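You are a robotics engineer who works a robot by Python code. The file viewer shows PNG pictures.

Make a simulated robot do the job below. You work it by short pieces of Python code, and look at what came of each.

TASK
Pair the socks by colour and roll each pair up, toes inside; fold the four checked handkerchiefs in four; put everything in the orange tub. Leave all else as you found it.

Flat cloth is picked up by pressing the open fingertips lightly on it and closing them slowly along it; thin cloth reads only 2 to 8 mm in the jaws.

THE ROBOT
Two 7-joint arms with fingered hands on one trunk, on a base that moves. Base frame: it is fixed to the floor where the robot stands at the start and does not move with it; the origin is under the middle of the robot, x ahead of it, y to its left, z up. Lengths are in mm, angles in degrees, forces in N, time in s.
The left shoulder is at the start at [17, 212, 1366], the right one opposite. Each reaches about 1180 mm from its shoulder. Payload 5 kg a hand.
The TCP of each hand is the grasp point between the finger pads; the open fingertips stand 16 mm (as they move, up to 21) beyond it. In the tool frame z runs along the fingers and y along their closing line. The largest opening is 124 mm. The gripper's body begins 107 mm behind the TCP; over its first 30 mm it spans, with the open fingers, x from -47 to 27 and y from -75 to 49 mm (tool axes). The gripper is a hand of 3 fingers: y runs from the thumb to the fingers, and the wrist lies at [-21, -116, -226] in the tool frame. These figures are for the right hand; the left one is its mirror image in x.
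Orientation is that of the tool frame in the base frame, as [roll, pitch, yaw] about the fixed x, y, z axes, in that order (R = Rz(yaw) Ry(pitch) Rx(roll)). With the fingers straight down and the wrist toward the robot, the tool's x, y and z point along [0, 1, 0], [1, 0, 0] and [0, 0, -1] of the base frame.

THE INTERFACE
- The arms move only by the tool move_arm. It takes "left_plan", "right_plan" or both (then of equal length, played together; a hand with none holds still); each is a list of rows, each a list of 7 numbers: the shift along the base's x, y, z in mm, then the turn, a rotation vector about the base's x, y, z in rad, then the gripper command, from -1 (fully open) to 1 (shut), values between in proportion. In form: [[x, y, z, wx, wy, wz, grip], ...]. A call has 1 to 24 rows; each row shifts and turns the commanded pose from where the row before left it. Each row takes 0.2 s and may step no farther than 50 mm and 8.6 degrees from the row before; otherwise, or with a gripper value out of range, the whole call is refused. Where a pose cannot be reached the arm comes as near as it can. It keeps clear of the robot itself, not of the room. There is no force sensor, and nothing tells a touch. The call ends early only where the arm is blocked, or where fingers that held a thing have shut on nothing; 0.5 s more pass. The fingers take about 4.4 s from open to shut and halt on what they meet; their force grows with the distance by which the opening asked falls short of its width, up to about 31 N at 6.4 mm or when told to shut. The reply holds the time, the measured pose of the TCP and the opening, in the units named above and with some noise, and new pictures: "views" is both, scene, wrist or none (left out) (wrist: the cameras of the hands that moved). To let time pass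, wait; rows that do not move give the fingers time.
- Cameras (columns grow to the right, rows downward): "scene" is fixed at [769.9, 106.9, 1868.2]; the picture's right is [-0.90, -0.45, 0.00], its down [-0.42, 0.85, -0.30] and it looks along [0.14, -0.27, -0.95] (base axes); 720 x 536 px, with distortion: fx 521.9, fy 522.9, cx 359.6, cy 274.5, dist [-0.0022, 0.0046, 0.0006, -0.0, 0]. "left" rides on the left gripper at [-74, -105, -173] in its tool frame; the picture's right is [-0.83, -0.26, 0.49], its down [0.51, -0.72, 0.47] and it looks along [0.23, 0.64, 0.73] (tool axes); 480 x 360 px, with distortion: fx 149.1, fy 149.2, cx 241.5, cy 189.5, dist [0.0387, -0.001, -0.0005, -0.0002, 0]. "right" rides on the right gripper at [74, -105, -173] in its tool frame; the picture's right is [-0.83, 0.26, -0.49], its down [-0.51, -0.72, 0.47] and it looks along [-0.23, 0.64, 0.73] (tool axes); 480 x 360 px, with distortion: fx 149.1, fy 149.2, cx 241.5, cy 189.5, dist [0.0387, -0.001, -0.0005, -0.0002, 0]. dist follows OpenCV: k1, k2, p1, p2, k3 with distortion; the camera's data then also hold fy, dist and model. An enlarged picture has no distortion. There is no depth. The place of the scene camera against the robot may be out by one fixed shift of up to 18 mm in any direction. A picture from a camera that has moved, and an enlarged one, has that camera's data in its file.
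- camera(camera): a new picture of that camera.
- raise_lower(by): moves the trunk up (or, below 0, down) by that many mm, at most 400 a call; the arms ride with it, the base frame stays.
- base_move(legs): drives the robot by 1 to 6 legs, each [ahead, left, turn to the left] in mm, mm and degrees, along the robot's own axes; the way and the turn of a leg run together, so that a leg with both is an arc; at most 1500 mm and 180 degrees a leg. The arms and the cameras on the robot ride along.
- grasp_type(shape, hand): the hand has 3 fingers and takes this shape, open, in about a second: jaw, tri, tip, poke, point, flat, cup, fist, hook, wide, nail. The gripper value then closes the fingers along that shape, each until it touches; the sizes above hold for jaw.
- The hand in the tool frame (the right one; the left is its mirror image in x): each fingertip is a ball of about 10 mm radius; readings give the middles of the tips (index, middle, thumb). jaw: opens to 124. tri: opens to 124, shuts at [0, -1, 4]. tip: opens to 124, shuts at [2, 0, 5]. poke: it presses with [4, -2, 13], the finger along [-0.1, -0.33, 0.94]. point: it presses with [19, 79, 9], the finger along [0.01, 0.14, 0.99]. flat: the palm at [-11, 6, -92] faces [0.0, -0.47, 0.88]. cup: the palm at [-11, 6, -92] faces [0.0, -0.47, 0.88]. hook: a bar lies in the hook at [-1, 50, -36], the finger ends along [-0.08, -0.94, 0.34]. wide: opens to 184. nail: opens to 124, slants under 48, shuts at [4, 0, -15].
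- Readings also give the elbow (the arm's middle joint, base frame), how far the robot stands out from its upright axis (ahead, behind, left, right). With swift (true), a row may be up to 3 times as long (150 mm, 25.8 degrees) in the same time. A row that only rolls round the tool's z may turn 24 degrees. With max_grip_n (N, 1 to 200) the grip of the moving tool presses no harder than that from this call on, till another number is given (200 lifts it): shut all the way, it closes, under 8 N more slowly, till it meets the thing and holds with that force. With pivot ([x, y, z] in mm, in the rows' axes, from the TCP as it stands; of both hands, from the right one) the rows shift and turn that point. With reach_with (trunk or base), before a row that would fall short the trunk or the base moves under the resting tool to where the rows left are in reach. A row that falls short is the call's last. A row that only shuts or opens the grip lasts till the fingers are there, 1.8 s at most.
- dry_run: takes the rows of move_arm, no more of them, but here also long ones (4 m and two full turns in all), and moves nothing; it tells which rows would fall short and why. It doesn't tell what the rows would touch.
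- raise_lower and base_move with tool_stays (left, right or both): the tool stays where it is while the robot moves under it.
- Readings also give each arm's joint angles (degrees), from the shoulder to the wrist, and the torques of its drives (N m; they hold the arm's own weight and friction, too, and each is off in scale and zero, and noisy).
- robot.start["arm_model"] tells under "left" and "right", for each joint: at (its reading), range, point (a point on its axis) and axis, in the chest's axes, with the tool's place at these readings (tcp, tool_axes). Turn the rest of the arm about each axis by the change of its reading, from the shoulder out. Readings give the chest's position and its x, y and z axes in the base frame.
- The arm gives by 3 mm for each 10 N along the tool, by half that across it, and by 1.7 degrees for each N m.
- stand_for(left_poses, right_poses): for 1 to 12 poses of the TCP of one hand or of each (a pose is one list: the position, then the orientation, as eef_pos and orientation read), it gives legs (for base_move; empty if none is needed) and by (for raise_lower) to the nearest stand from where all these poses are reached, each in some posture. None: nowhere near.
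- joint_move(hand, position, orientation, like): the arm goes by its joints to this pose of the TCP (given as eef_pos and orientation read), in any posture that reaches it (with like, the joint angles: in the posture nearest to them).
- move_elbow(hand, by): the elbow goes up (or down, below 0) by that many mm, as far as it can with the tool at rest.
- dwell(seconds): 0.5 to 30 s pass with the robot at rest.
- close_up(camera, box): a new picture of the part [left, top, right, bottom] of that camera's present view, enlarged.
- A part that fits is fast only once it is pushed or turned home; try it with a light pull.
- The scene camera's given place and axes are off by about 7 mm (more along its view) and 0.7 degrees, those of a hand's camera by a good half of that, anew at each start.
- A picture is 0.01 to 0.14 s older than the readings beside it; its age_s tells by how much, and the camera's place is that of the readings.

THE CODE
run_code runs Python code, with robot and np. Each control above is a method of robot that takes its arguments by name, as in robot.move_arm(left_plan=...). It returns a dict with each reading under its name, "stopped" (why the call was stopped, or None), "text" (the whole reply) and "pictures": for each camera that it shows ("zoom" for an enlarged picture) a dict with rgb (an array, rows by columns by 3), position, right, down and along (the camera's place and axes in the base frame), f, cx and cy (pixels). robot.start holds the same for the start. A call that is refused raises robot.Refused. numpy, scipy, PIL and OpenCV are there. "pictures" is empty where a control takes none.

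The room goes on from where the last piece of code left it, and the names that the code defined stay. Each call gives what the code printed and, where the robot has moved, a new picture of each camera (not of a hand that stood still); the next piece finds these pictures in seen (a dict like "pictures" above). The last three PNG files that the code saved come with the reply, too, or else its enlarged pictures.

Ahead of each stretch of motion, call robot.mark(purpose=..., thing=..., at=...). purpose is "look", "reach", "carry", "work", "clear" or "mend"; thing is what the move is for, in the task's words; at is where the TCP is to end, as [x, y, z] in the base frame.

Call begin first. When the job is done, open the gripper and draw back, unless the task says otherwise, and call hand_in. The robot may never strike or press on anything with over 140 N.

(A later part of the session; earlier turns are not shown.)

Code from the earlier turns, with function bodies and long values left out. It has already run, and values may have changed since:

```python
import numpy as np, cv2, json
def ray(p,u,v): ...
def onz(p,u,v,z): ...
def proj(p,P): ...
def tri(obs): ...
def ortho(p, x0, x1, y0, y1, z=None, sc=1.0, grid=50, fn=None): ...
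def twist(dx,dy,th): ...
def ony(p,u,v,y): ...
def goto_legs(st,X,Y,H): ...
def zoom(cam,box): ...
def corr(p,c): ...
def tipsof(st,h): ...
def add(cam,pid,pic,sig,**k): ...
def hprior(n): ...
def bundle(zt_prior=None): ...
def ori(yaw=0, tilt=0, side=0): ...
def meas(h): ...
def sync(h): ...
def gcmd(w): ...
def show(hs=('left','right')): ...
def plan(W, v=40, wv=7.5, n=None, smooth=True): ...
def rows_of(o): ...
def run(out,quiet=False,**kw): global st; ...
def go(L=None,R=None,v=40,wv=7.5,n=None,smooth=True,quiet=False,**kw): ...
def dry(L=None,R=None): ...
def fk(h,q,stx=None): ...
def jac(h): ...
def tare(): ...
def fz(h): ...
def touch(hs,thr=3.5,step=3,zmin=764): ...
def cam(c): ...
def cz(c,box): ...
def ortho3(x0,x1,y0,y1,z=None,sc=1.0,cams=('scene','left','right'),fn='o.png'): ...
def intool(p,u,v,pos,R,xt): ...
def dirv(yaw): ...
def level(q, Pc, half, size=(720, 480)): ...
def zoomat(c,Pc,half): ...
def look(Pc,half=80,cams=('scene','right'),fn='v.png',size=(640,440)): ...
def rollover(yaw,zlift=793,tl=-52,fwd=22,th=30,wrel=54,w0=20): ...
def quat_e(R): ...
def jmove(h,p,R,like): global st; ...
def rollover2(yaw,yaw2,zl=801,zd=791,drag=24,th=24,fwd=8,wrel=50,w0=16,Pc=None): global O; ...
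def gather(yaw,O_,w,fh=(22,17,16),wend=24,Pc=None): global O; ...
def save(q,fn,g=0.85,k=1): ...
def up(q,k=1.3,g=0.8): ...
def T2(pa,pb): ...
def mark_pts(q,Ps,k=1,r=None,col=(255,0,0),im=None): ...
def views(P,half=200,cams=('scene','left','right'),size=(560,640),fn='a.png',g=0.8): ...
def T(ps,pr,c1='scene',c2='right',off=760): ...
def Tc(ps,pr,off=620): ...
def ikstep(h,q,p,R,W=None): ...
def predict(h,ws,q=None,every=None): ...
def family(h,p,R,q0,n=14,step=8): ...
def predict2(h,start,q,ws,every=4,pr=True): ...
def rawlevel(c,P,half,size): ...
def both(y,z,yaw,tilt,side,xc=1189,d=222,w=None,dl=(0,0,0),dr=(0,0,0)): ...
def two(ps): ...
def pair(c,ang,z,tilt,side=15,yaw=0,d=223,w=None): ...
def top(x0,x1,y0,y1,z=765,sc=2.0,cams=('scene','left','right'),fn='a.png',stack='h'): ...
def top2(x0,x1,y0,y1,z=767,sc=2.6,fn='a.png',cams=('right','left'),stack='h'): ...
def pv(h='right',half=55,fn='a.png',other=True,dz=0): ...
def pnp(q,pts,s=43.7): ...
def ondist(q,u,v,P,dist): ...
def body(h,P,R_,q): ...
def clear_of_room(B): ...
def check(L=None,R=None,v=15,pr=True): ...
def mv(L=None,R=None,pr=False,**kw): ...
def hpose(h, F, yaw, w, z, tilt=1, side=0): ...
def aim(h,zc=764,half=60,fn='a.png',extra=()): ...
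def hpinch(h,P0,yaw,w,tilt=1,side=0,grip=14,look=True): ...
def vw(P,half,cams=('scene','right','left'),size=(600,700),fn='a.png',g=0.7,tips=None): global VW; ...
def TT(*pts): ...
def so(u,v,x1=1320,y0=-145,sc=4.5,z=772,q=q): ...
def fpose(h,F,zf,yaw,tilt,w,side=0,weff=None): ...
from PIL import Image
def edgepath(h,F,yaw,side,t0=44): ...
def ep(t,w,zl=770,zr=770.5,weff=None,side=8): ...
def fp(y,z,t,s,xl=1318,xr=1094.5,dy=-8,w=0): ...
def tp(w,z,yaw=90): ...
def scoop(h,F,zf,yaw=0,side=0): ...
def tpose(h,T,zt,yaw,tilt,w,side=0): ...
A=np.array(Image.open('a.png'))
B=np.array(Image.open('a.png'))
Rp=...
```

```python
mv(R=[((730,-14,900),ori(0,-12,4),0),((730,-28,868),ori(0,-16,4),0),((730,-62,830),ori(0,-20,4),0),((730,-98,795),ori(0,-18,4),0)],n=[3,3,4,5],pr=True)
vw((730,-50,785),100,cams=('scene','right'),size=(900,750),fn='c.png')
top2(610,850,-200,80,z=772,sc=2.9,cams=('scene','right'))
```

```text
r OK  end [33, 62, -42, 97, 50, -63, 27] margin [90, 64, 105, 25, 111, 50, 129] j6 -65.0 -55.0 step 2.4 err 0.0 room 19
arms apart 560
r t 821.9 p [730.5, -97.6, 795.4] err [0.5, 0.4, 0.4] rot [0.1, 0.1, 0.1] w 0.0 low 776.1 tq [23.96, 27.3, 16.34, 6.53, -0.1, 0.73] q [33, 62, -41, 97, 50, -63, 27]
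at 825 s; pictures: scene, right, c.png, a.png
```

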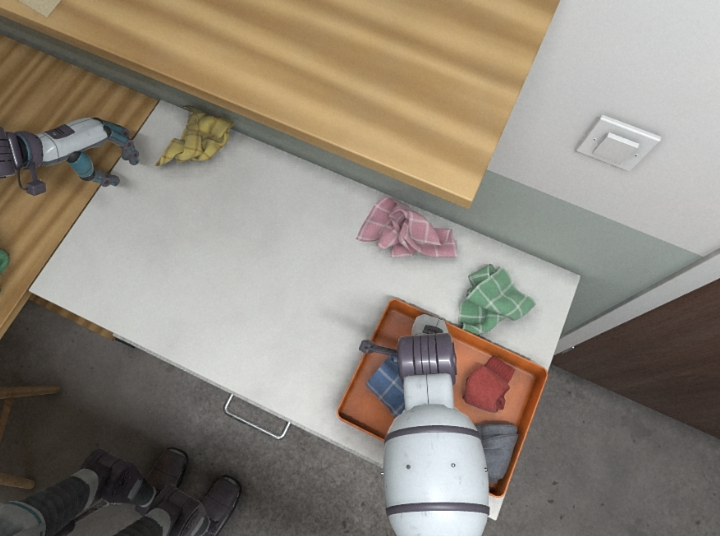

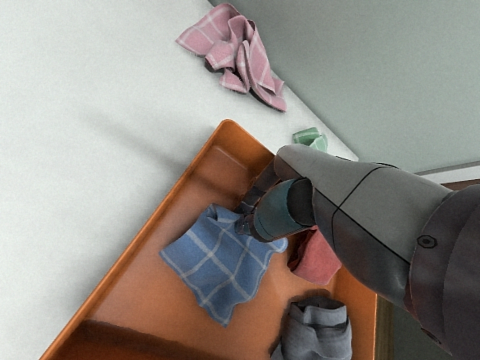

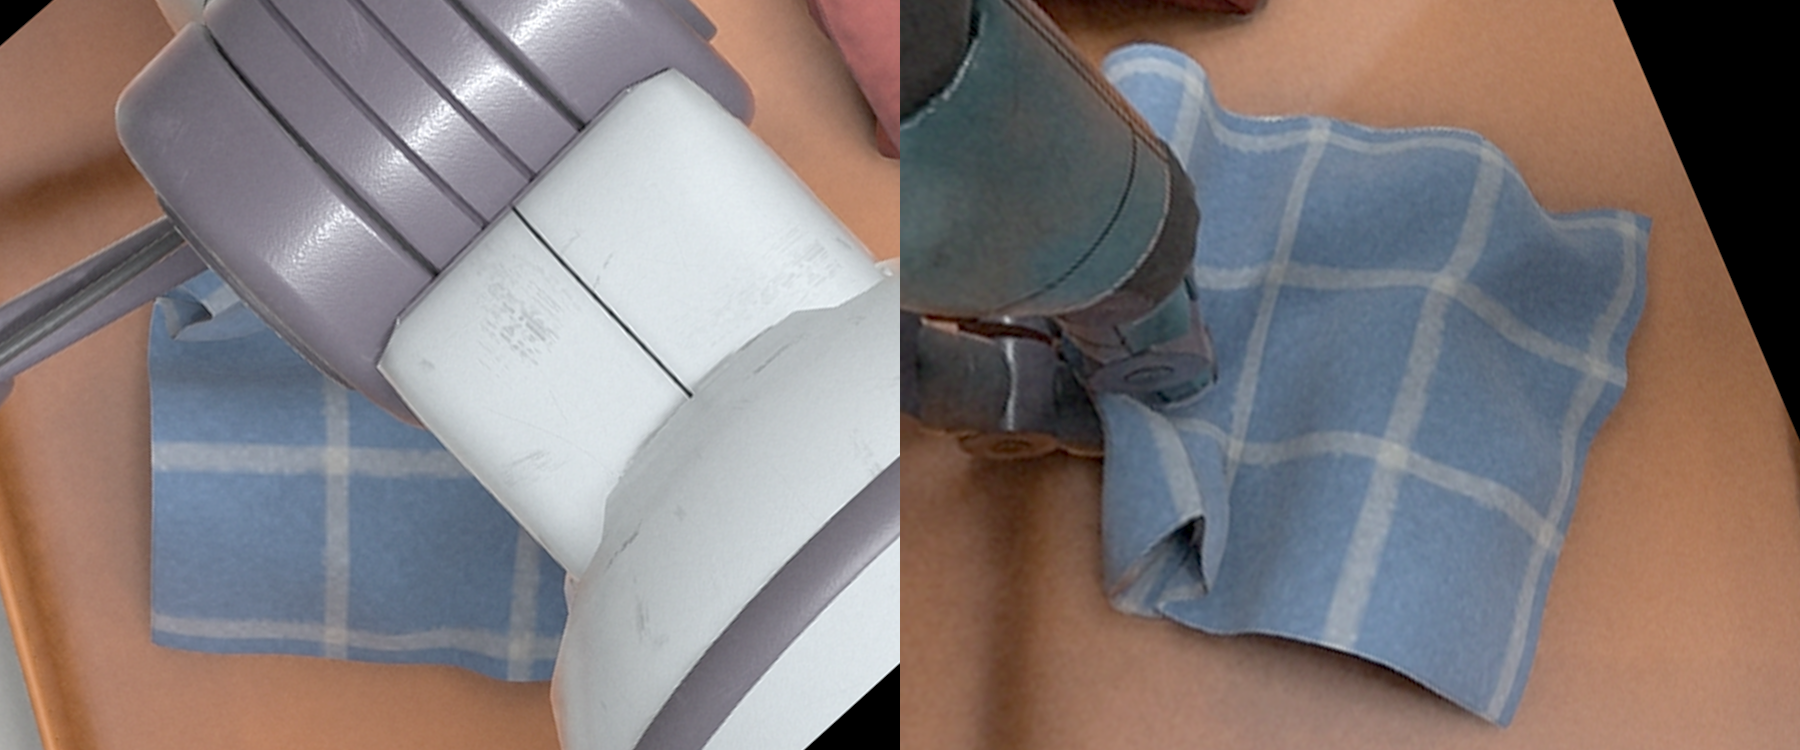

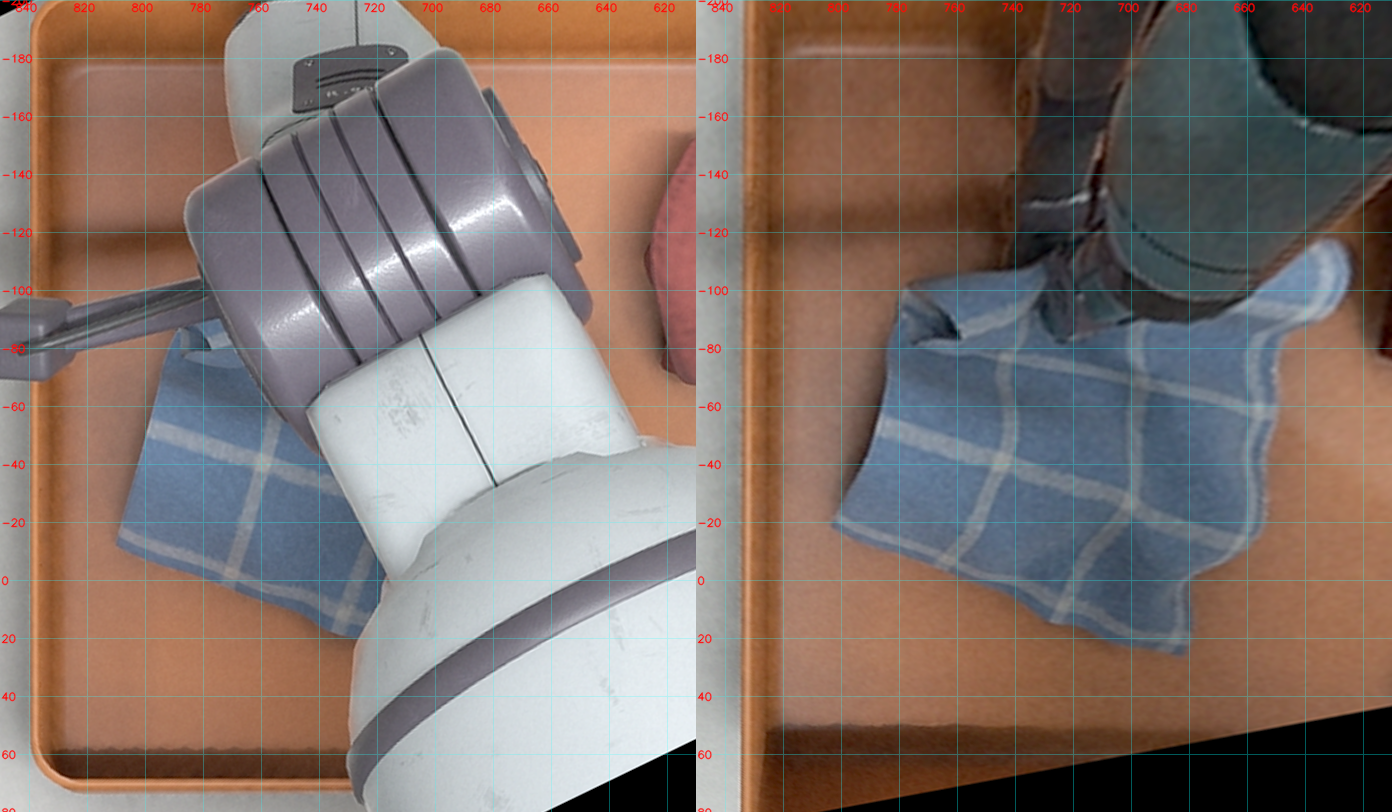

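```python
robot.mark(purpose='mend',thing='blue handkerchief',at=[730,-75,835])
mv(R=[((730,-76,836),ori(0,-10,8),0)],v=14)
vw((740,-40,790),90,cams=('scene','right'),size=(900,750),fn='c.png')
```

```text
r t 827.1 p [729.9, -74.9, 836.3] err [-0.1, 1.1, 0.3] rot [0.0, -0.1, 0.1] w 0.0 low 817.6 tq [20.59, 29.15, 17.39, 6.48, -0.28, 0.72] q [27, 69, -39, 108, 41, -59, 37]
at 828 s; pictures: scene, right, c.png
```

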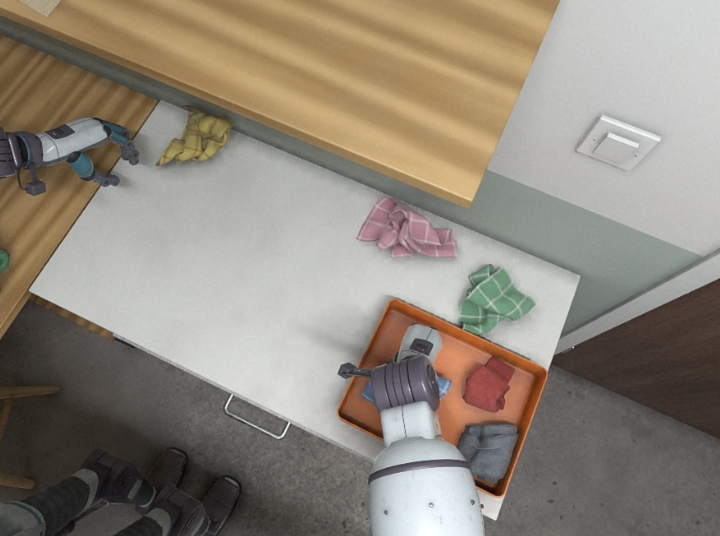

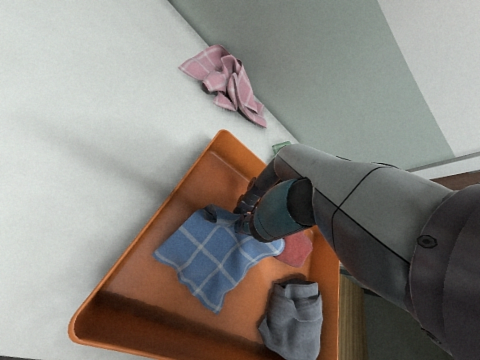

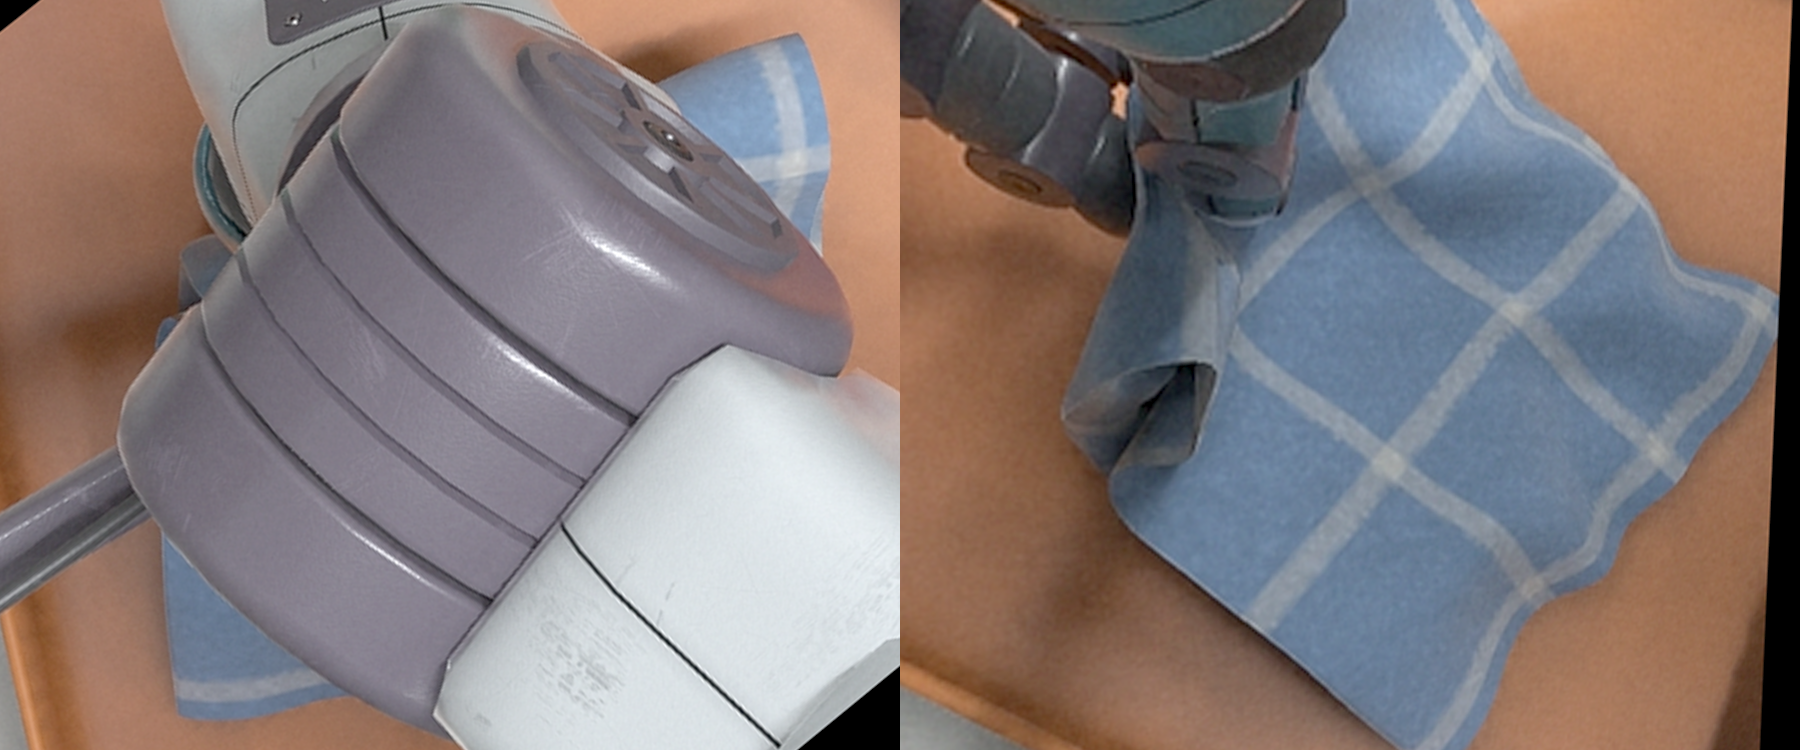

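```python
mv(R=[((735,-50,880),ori(0,-20,2),0),((740,-40,935),ori(0,-32,-4),0)],v=20,pr=True)
robot.dwell(seconds=0.8)
vw((740,-20,875),100,cams=('scene','right'),size=(900,750),fn='c.png')
```

```text
r OK  end [38, 70, -37, 104, 72, -82, 28] margin [93, 76, 108, 36, 92, 33, 135] j6 -82.0 -59.0 step 4.3 err 0.0 room 93
arms apart 550
r t 829.1 p [741.1, -39.4, 935.2] err [1.1, 0.6, 0.2] rot [-0.3, 0.0, 0.2] w 0.0 low 915.5 tq [23.41, 28.74, 17.7, 4.07, 0.23, 0.37] q [38, 70, -36, 104, 71, -82, 28]
at 830 s; pictures: scene, right, c.png
```

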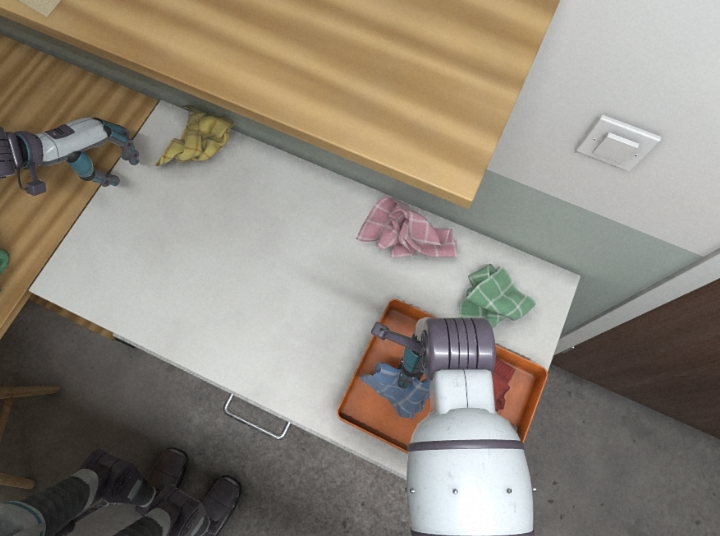

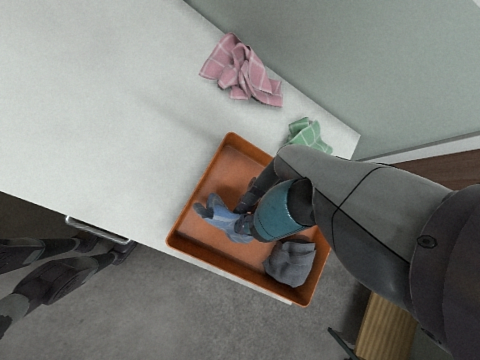

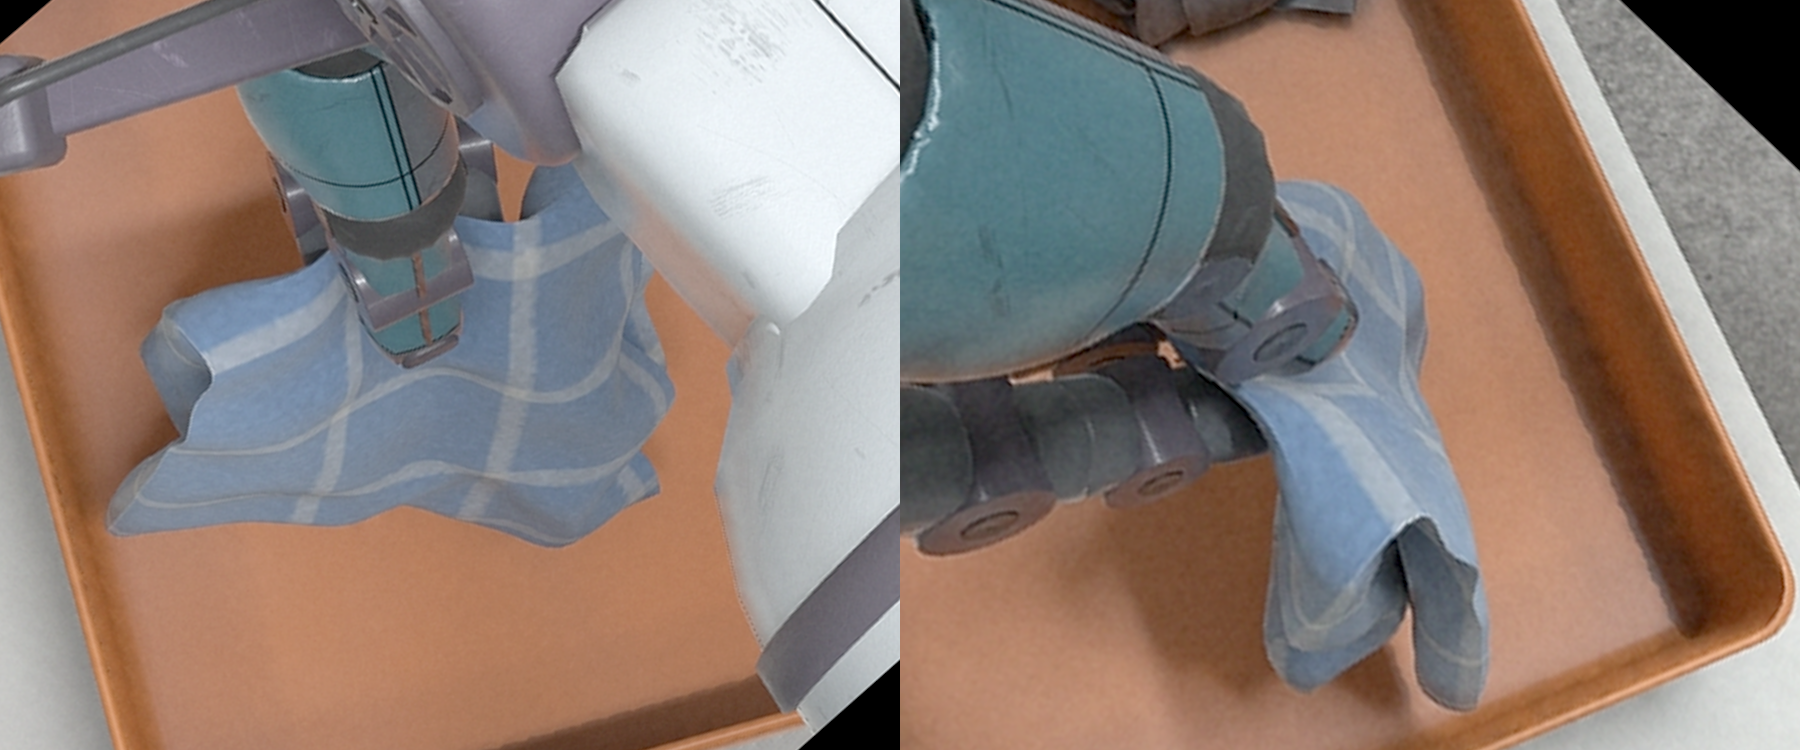

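```python
vw((785,-15,870),55,cams=('scene','right'),size=(900,800),fn='c.png',g=.55)
vw((680,-25,870),65,cams=('scene','right'),size=(900,800),fn='b.png',g=.55)
r=robot.camera(camera='left'); print(r['pictures']['left']['position'])
```

```text
[1426.1  -39.  1058.6]
at 830 s; pictures: c.png, b.png
```

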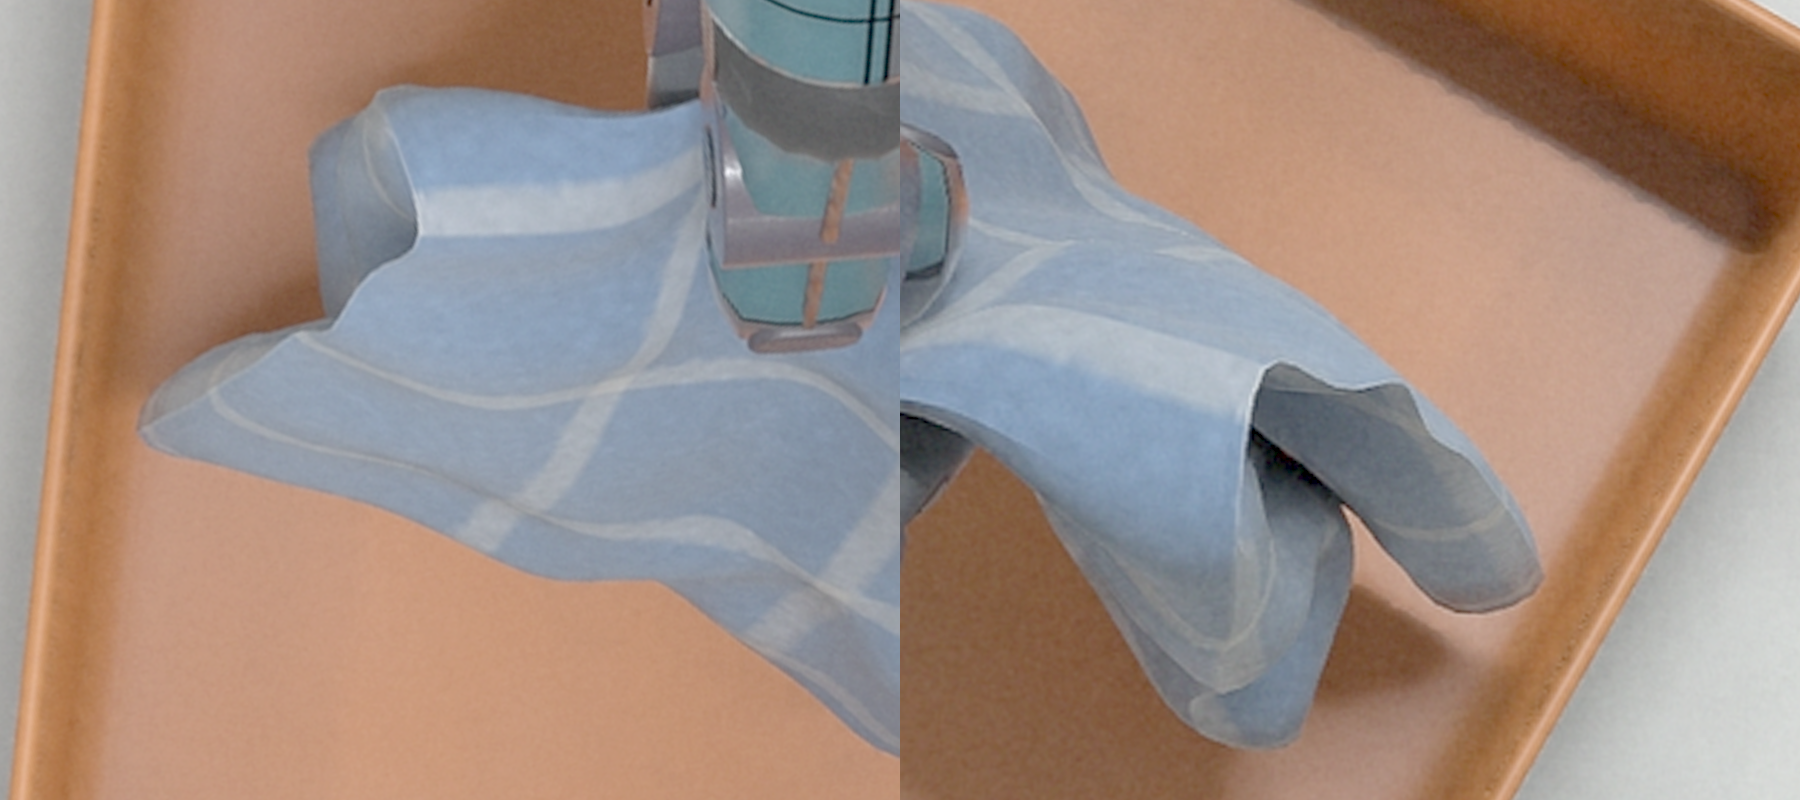

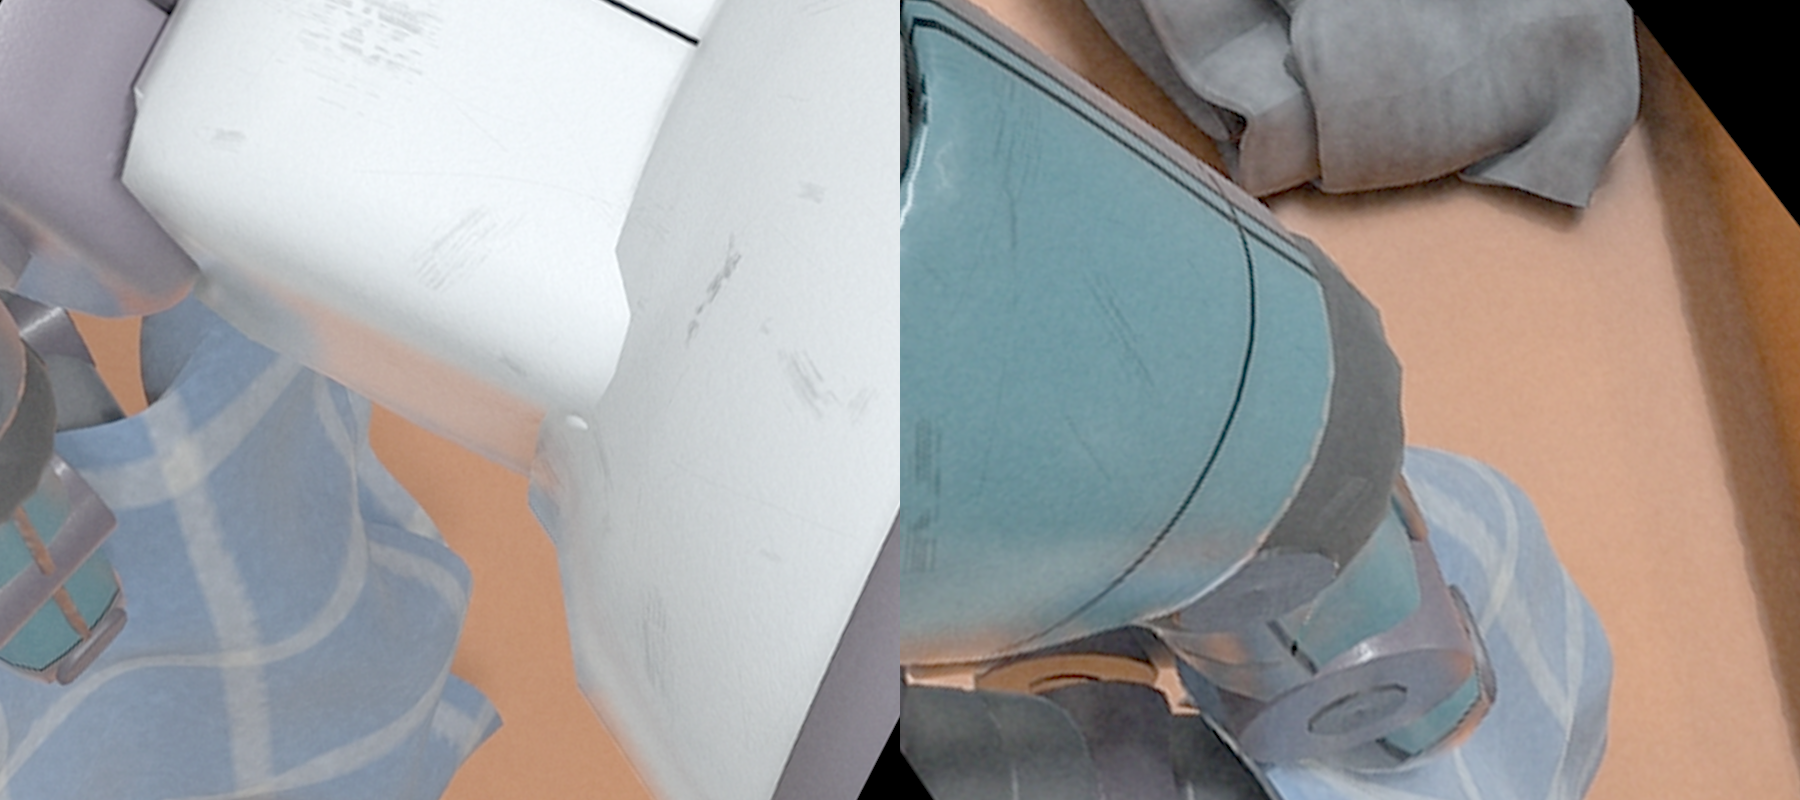

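```python
robot.mark(purpose='carry',thing='blue handkerchief',at=[730,-100,793])
Rp=[((736,10,972),ori(0,-30,-2),0),((733,72,965),ori(0,-28,0),0),((731,72,915),ori(0,-28,0),0),((730,28,868),ori(0,-28,0),0)]
mv(R=Rp,v=22,pr=True)
vw((730,60,840),100,cams=('scene','right'),size=(900,800),fn='c.png',g=.6)
```

```text
r OK  end [26, 78, -39, 112, 65, -66, 33] margin [89, 56, 108, 21, 89, 33, 135] j6 -82.0 -62.0 step 3.3 err 0.0 room 82
arms apart 576
r t 833.0 p [730.6, 27.7, 868.9] err [0.6, -0.3, 0.9] rot [0.3, -0.3, -0.4] w 0.0 low 849.1 tq [17.21, 31.3, 16.94, 4.76, 0.13, 0.6] q [27, 78, -40, 112, 65, -66, 33]
at 834 s; pictures: scene, right, c.png
```

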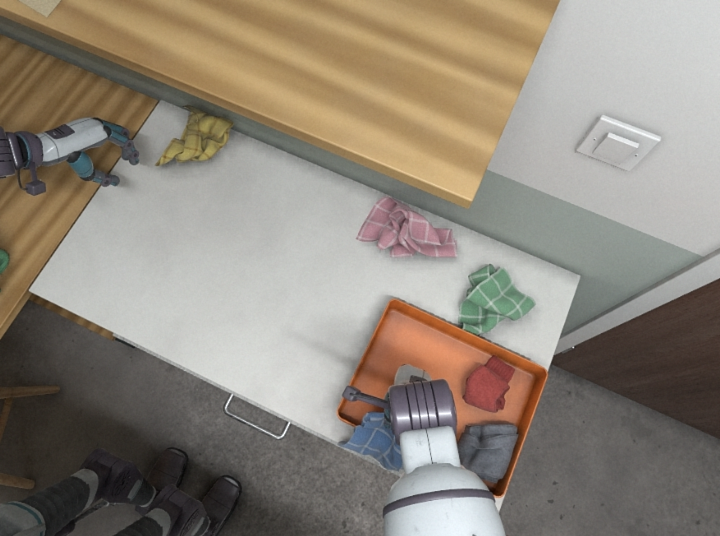

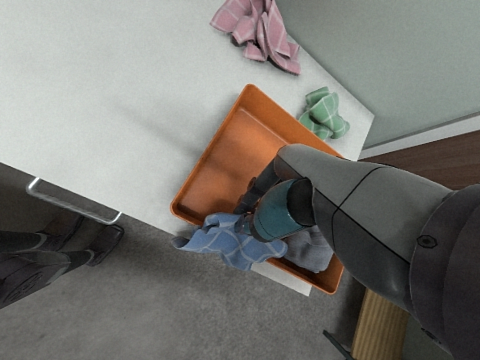

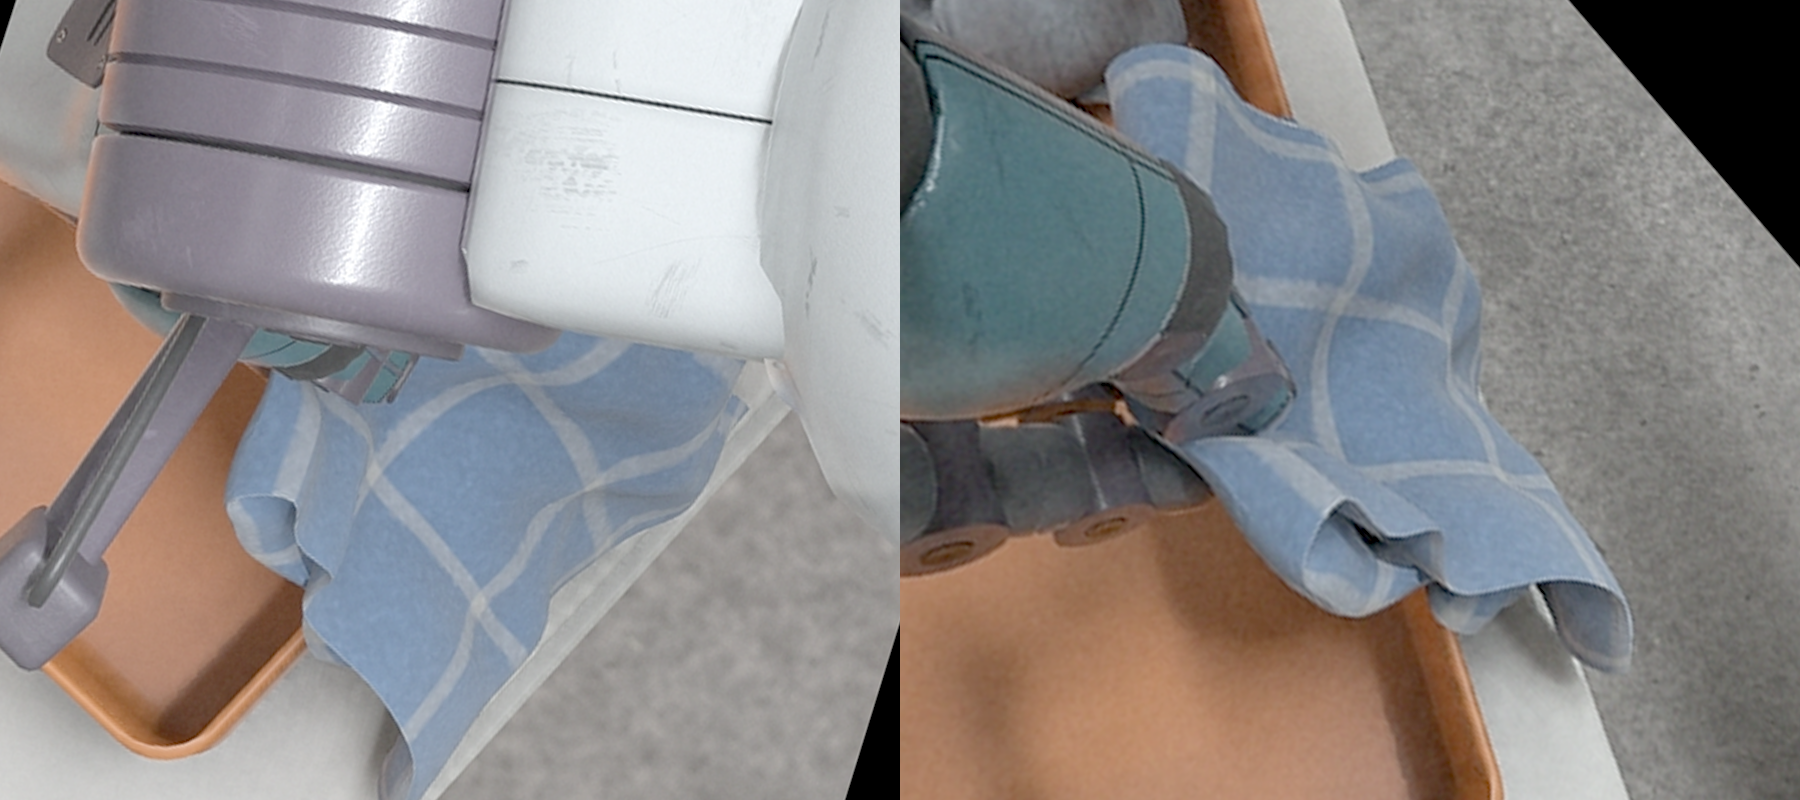

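```python
mv(R=[((729,-15,826),ori(0,-28,0),0),((728,-58,802),ori(0,-26,0),0),((728,-100,794),ori(0,-20,2),0)],v=16,pr=True)
vw((730,-50,785),100,cams=('scene','right'),size=(900,750),fn='c.png')
top2(610,850,-200,80,z=772,sc=2.9,cams=('scene','right'))
```

```text
r OK  end [34, 62, -42, 95, 54, -64, 25] margin [93, 69, 105, 32, 99, 47, 139] j6 -68.0 -64.0 step 1.9 err 0.0001 room 16
arms apart 571
r t 841.4 p [729.4, -100.3, 794.2] err [1.4, -0.3, 0.2] rot [0.1, -0.1, -0.2] w 0.0 low 775.0 tq [24.09, 28.36, 17.65, 6.58, 0.1, 0.7] q [35, 62, -42, 94, 54, -64, 26]
at 841 s; pictures: scene, right, c.png, a.png
```

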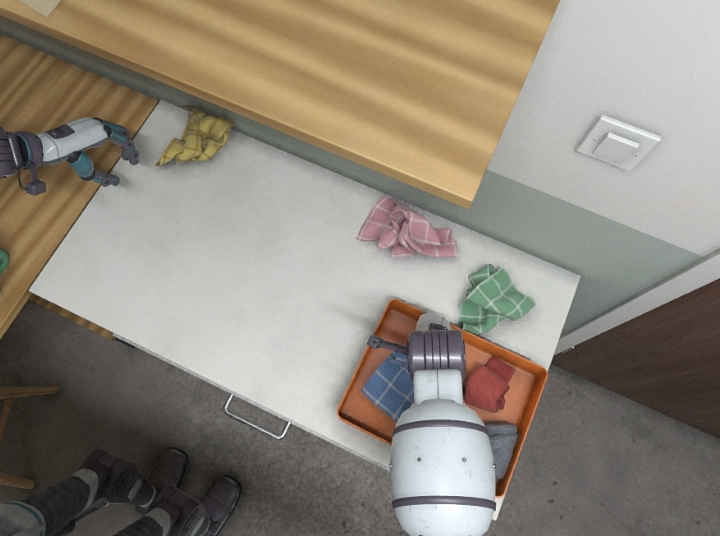

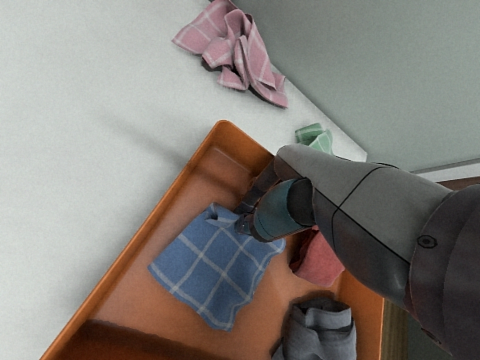

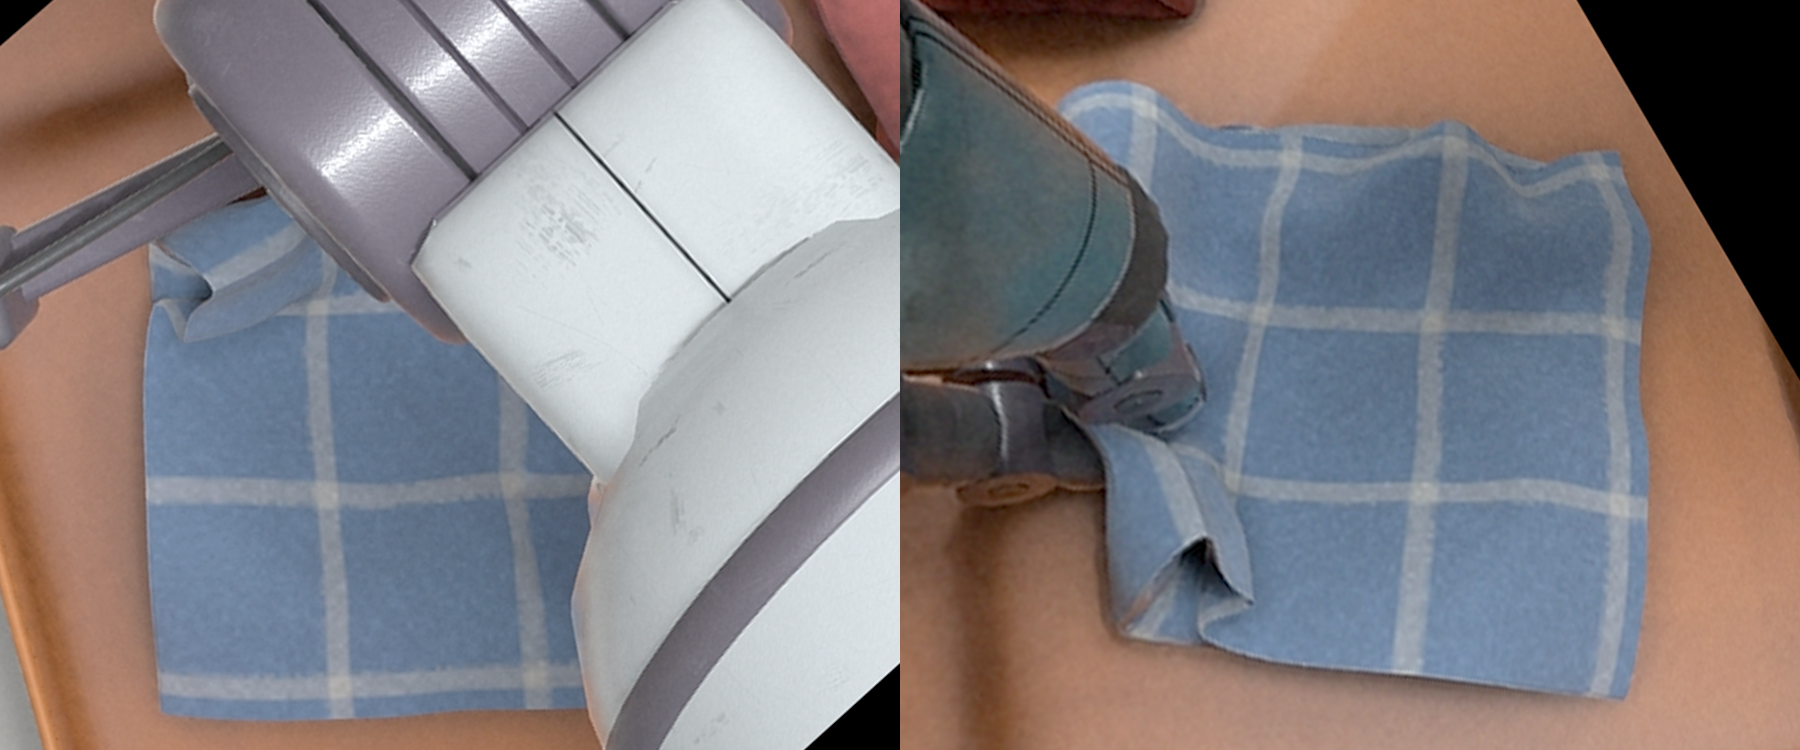

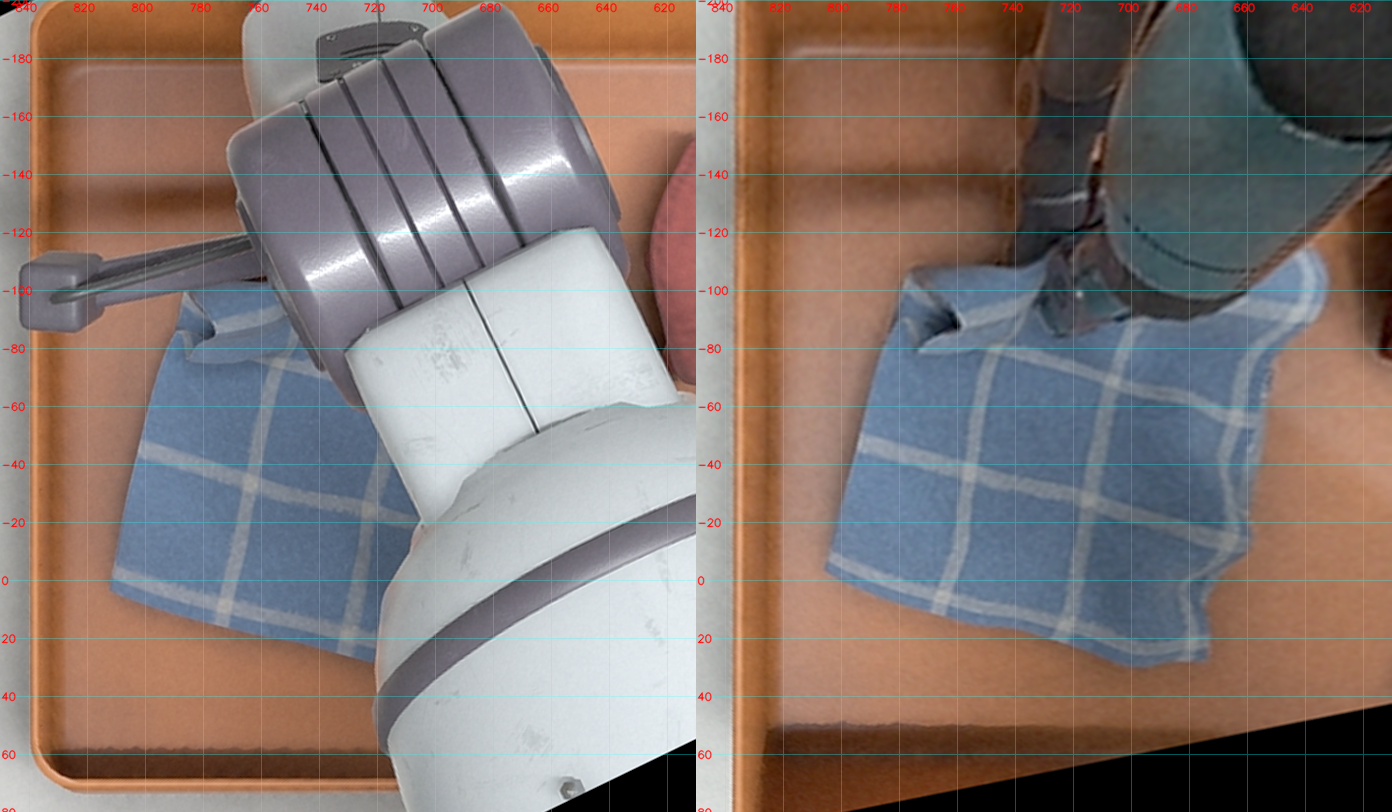

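```python
robot.mark(purpose='clear',thing='blue handkerchief',at=[760,-110,900])
mv(R=[((728,-104,794),ori(0,-9,2),14),((728,-114,800),ori(0,4,2),36),((730,-116,850),ori(0,8,2),36),((790,-130,915),ori(0,10,0),36)],n=[3,5,3,3],pr=True)
vw((730,-60,775),110,cams=('scene','right'),size=(900,750),fn='c.png')
```

```text
r OK  end [21, 69, -31, 116, 28, -47, 51] margin [83, 75, 105, 28, 110, 52, 121] j6 -63.0 -39.0 step 4.6 err 0.0 room 25
arms apart 513
r t 844.7 p [790.5, -129.6, 915.6] err [0.5, 0.4, 0.6] rot [-0.1, 0.1, -0.3] w 36.9 low 898.0 tq [18.45, 29.36, 17.01, 7.07, -0.52, 1.12] q [21, 69, -31, 116, 28, -48, 52]
at 845 s; pictures: scene, right, c.png
```

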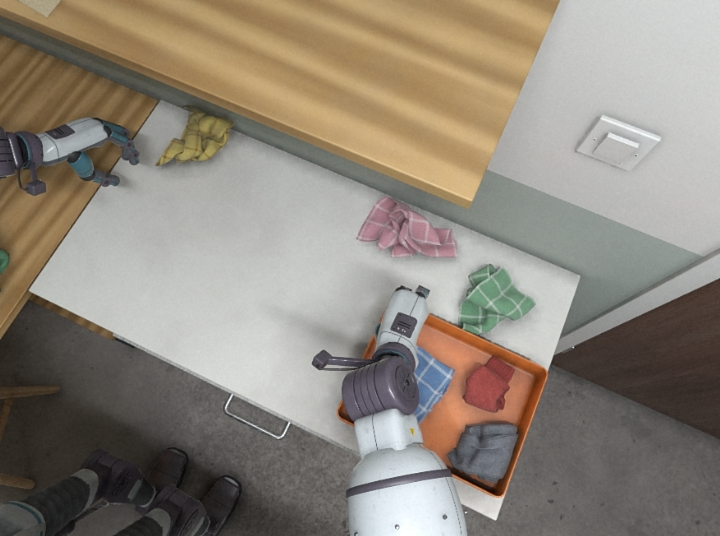

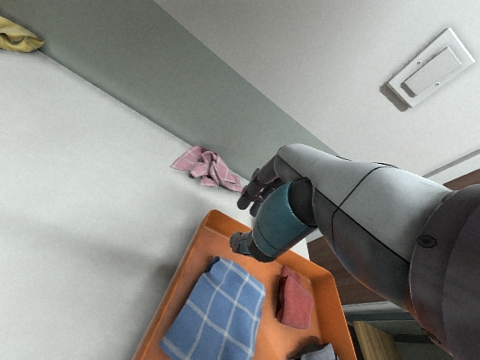

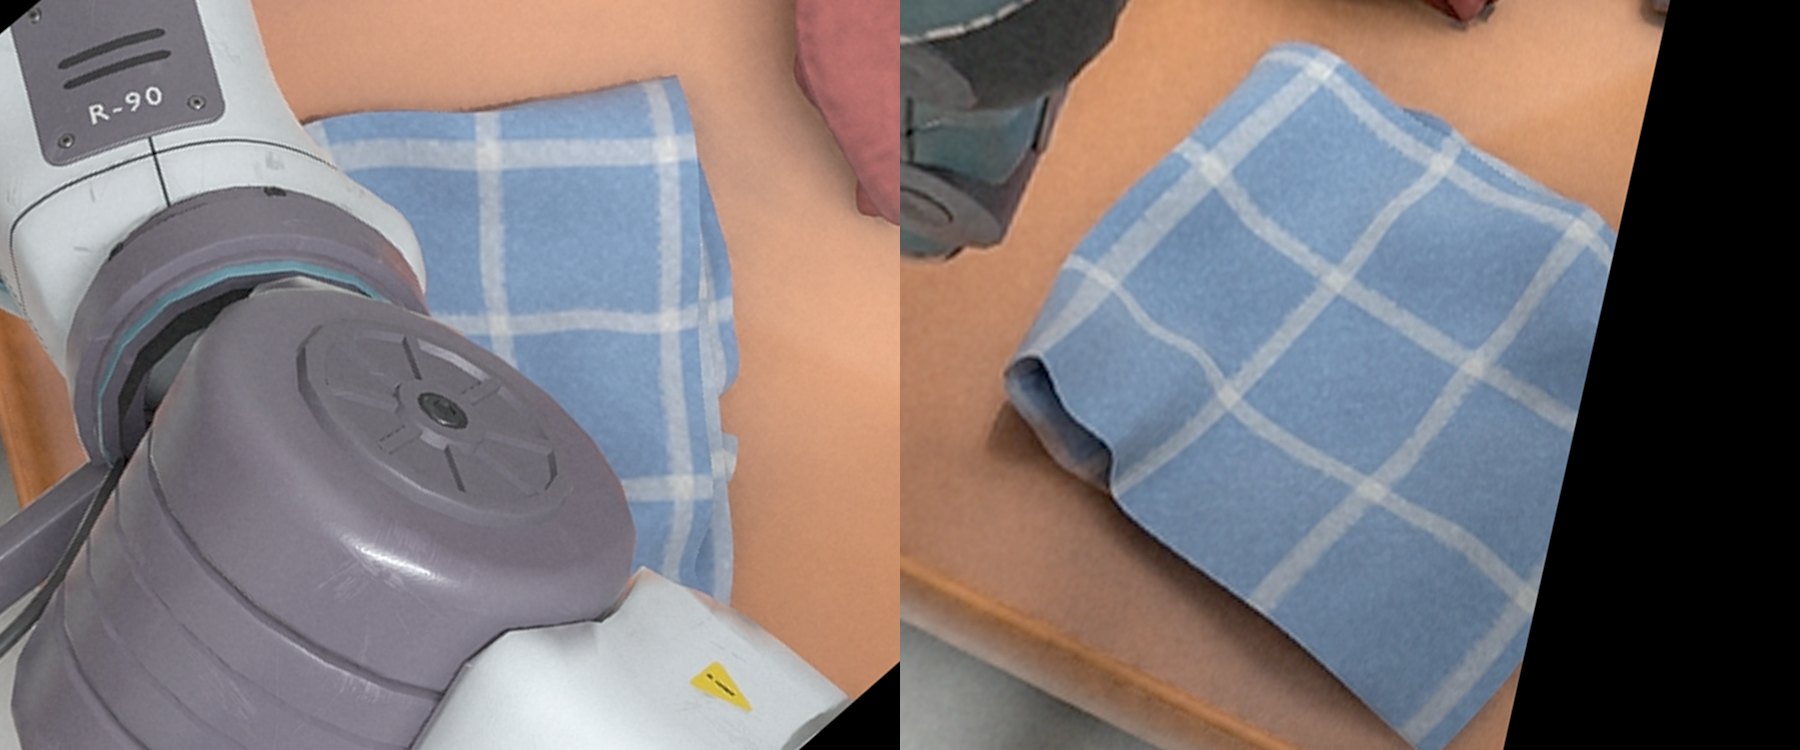

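```python
vw((860,-350,775),125,cams=('scene','right'),size=(940,800),fn='a.png',g=.7)
vw((1425,-335,775),110,cams=('scene','left'),size=(940,800),fn='b.png',g=.7)
vw((630,-290,775),110,cams=('scene','right'),size=(940,800),fn='c.png',g=.7)
```

```text
at 845 s; pictures: a.png, b.png, c.png
```

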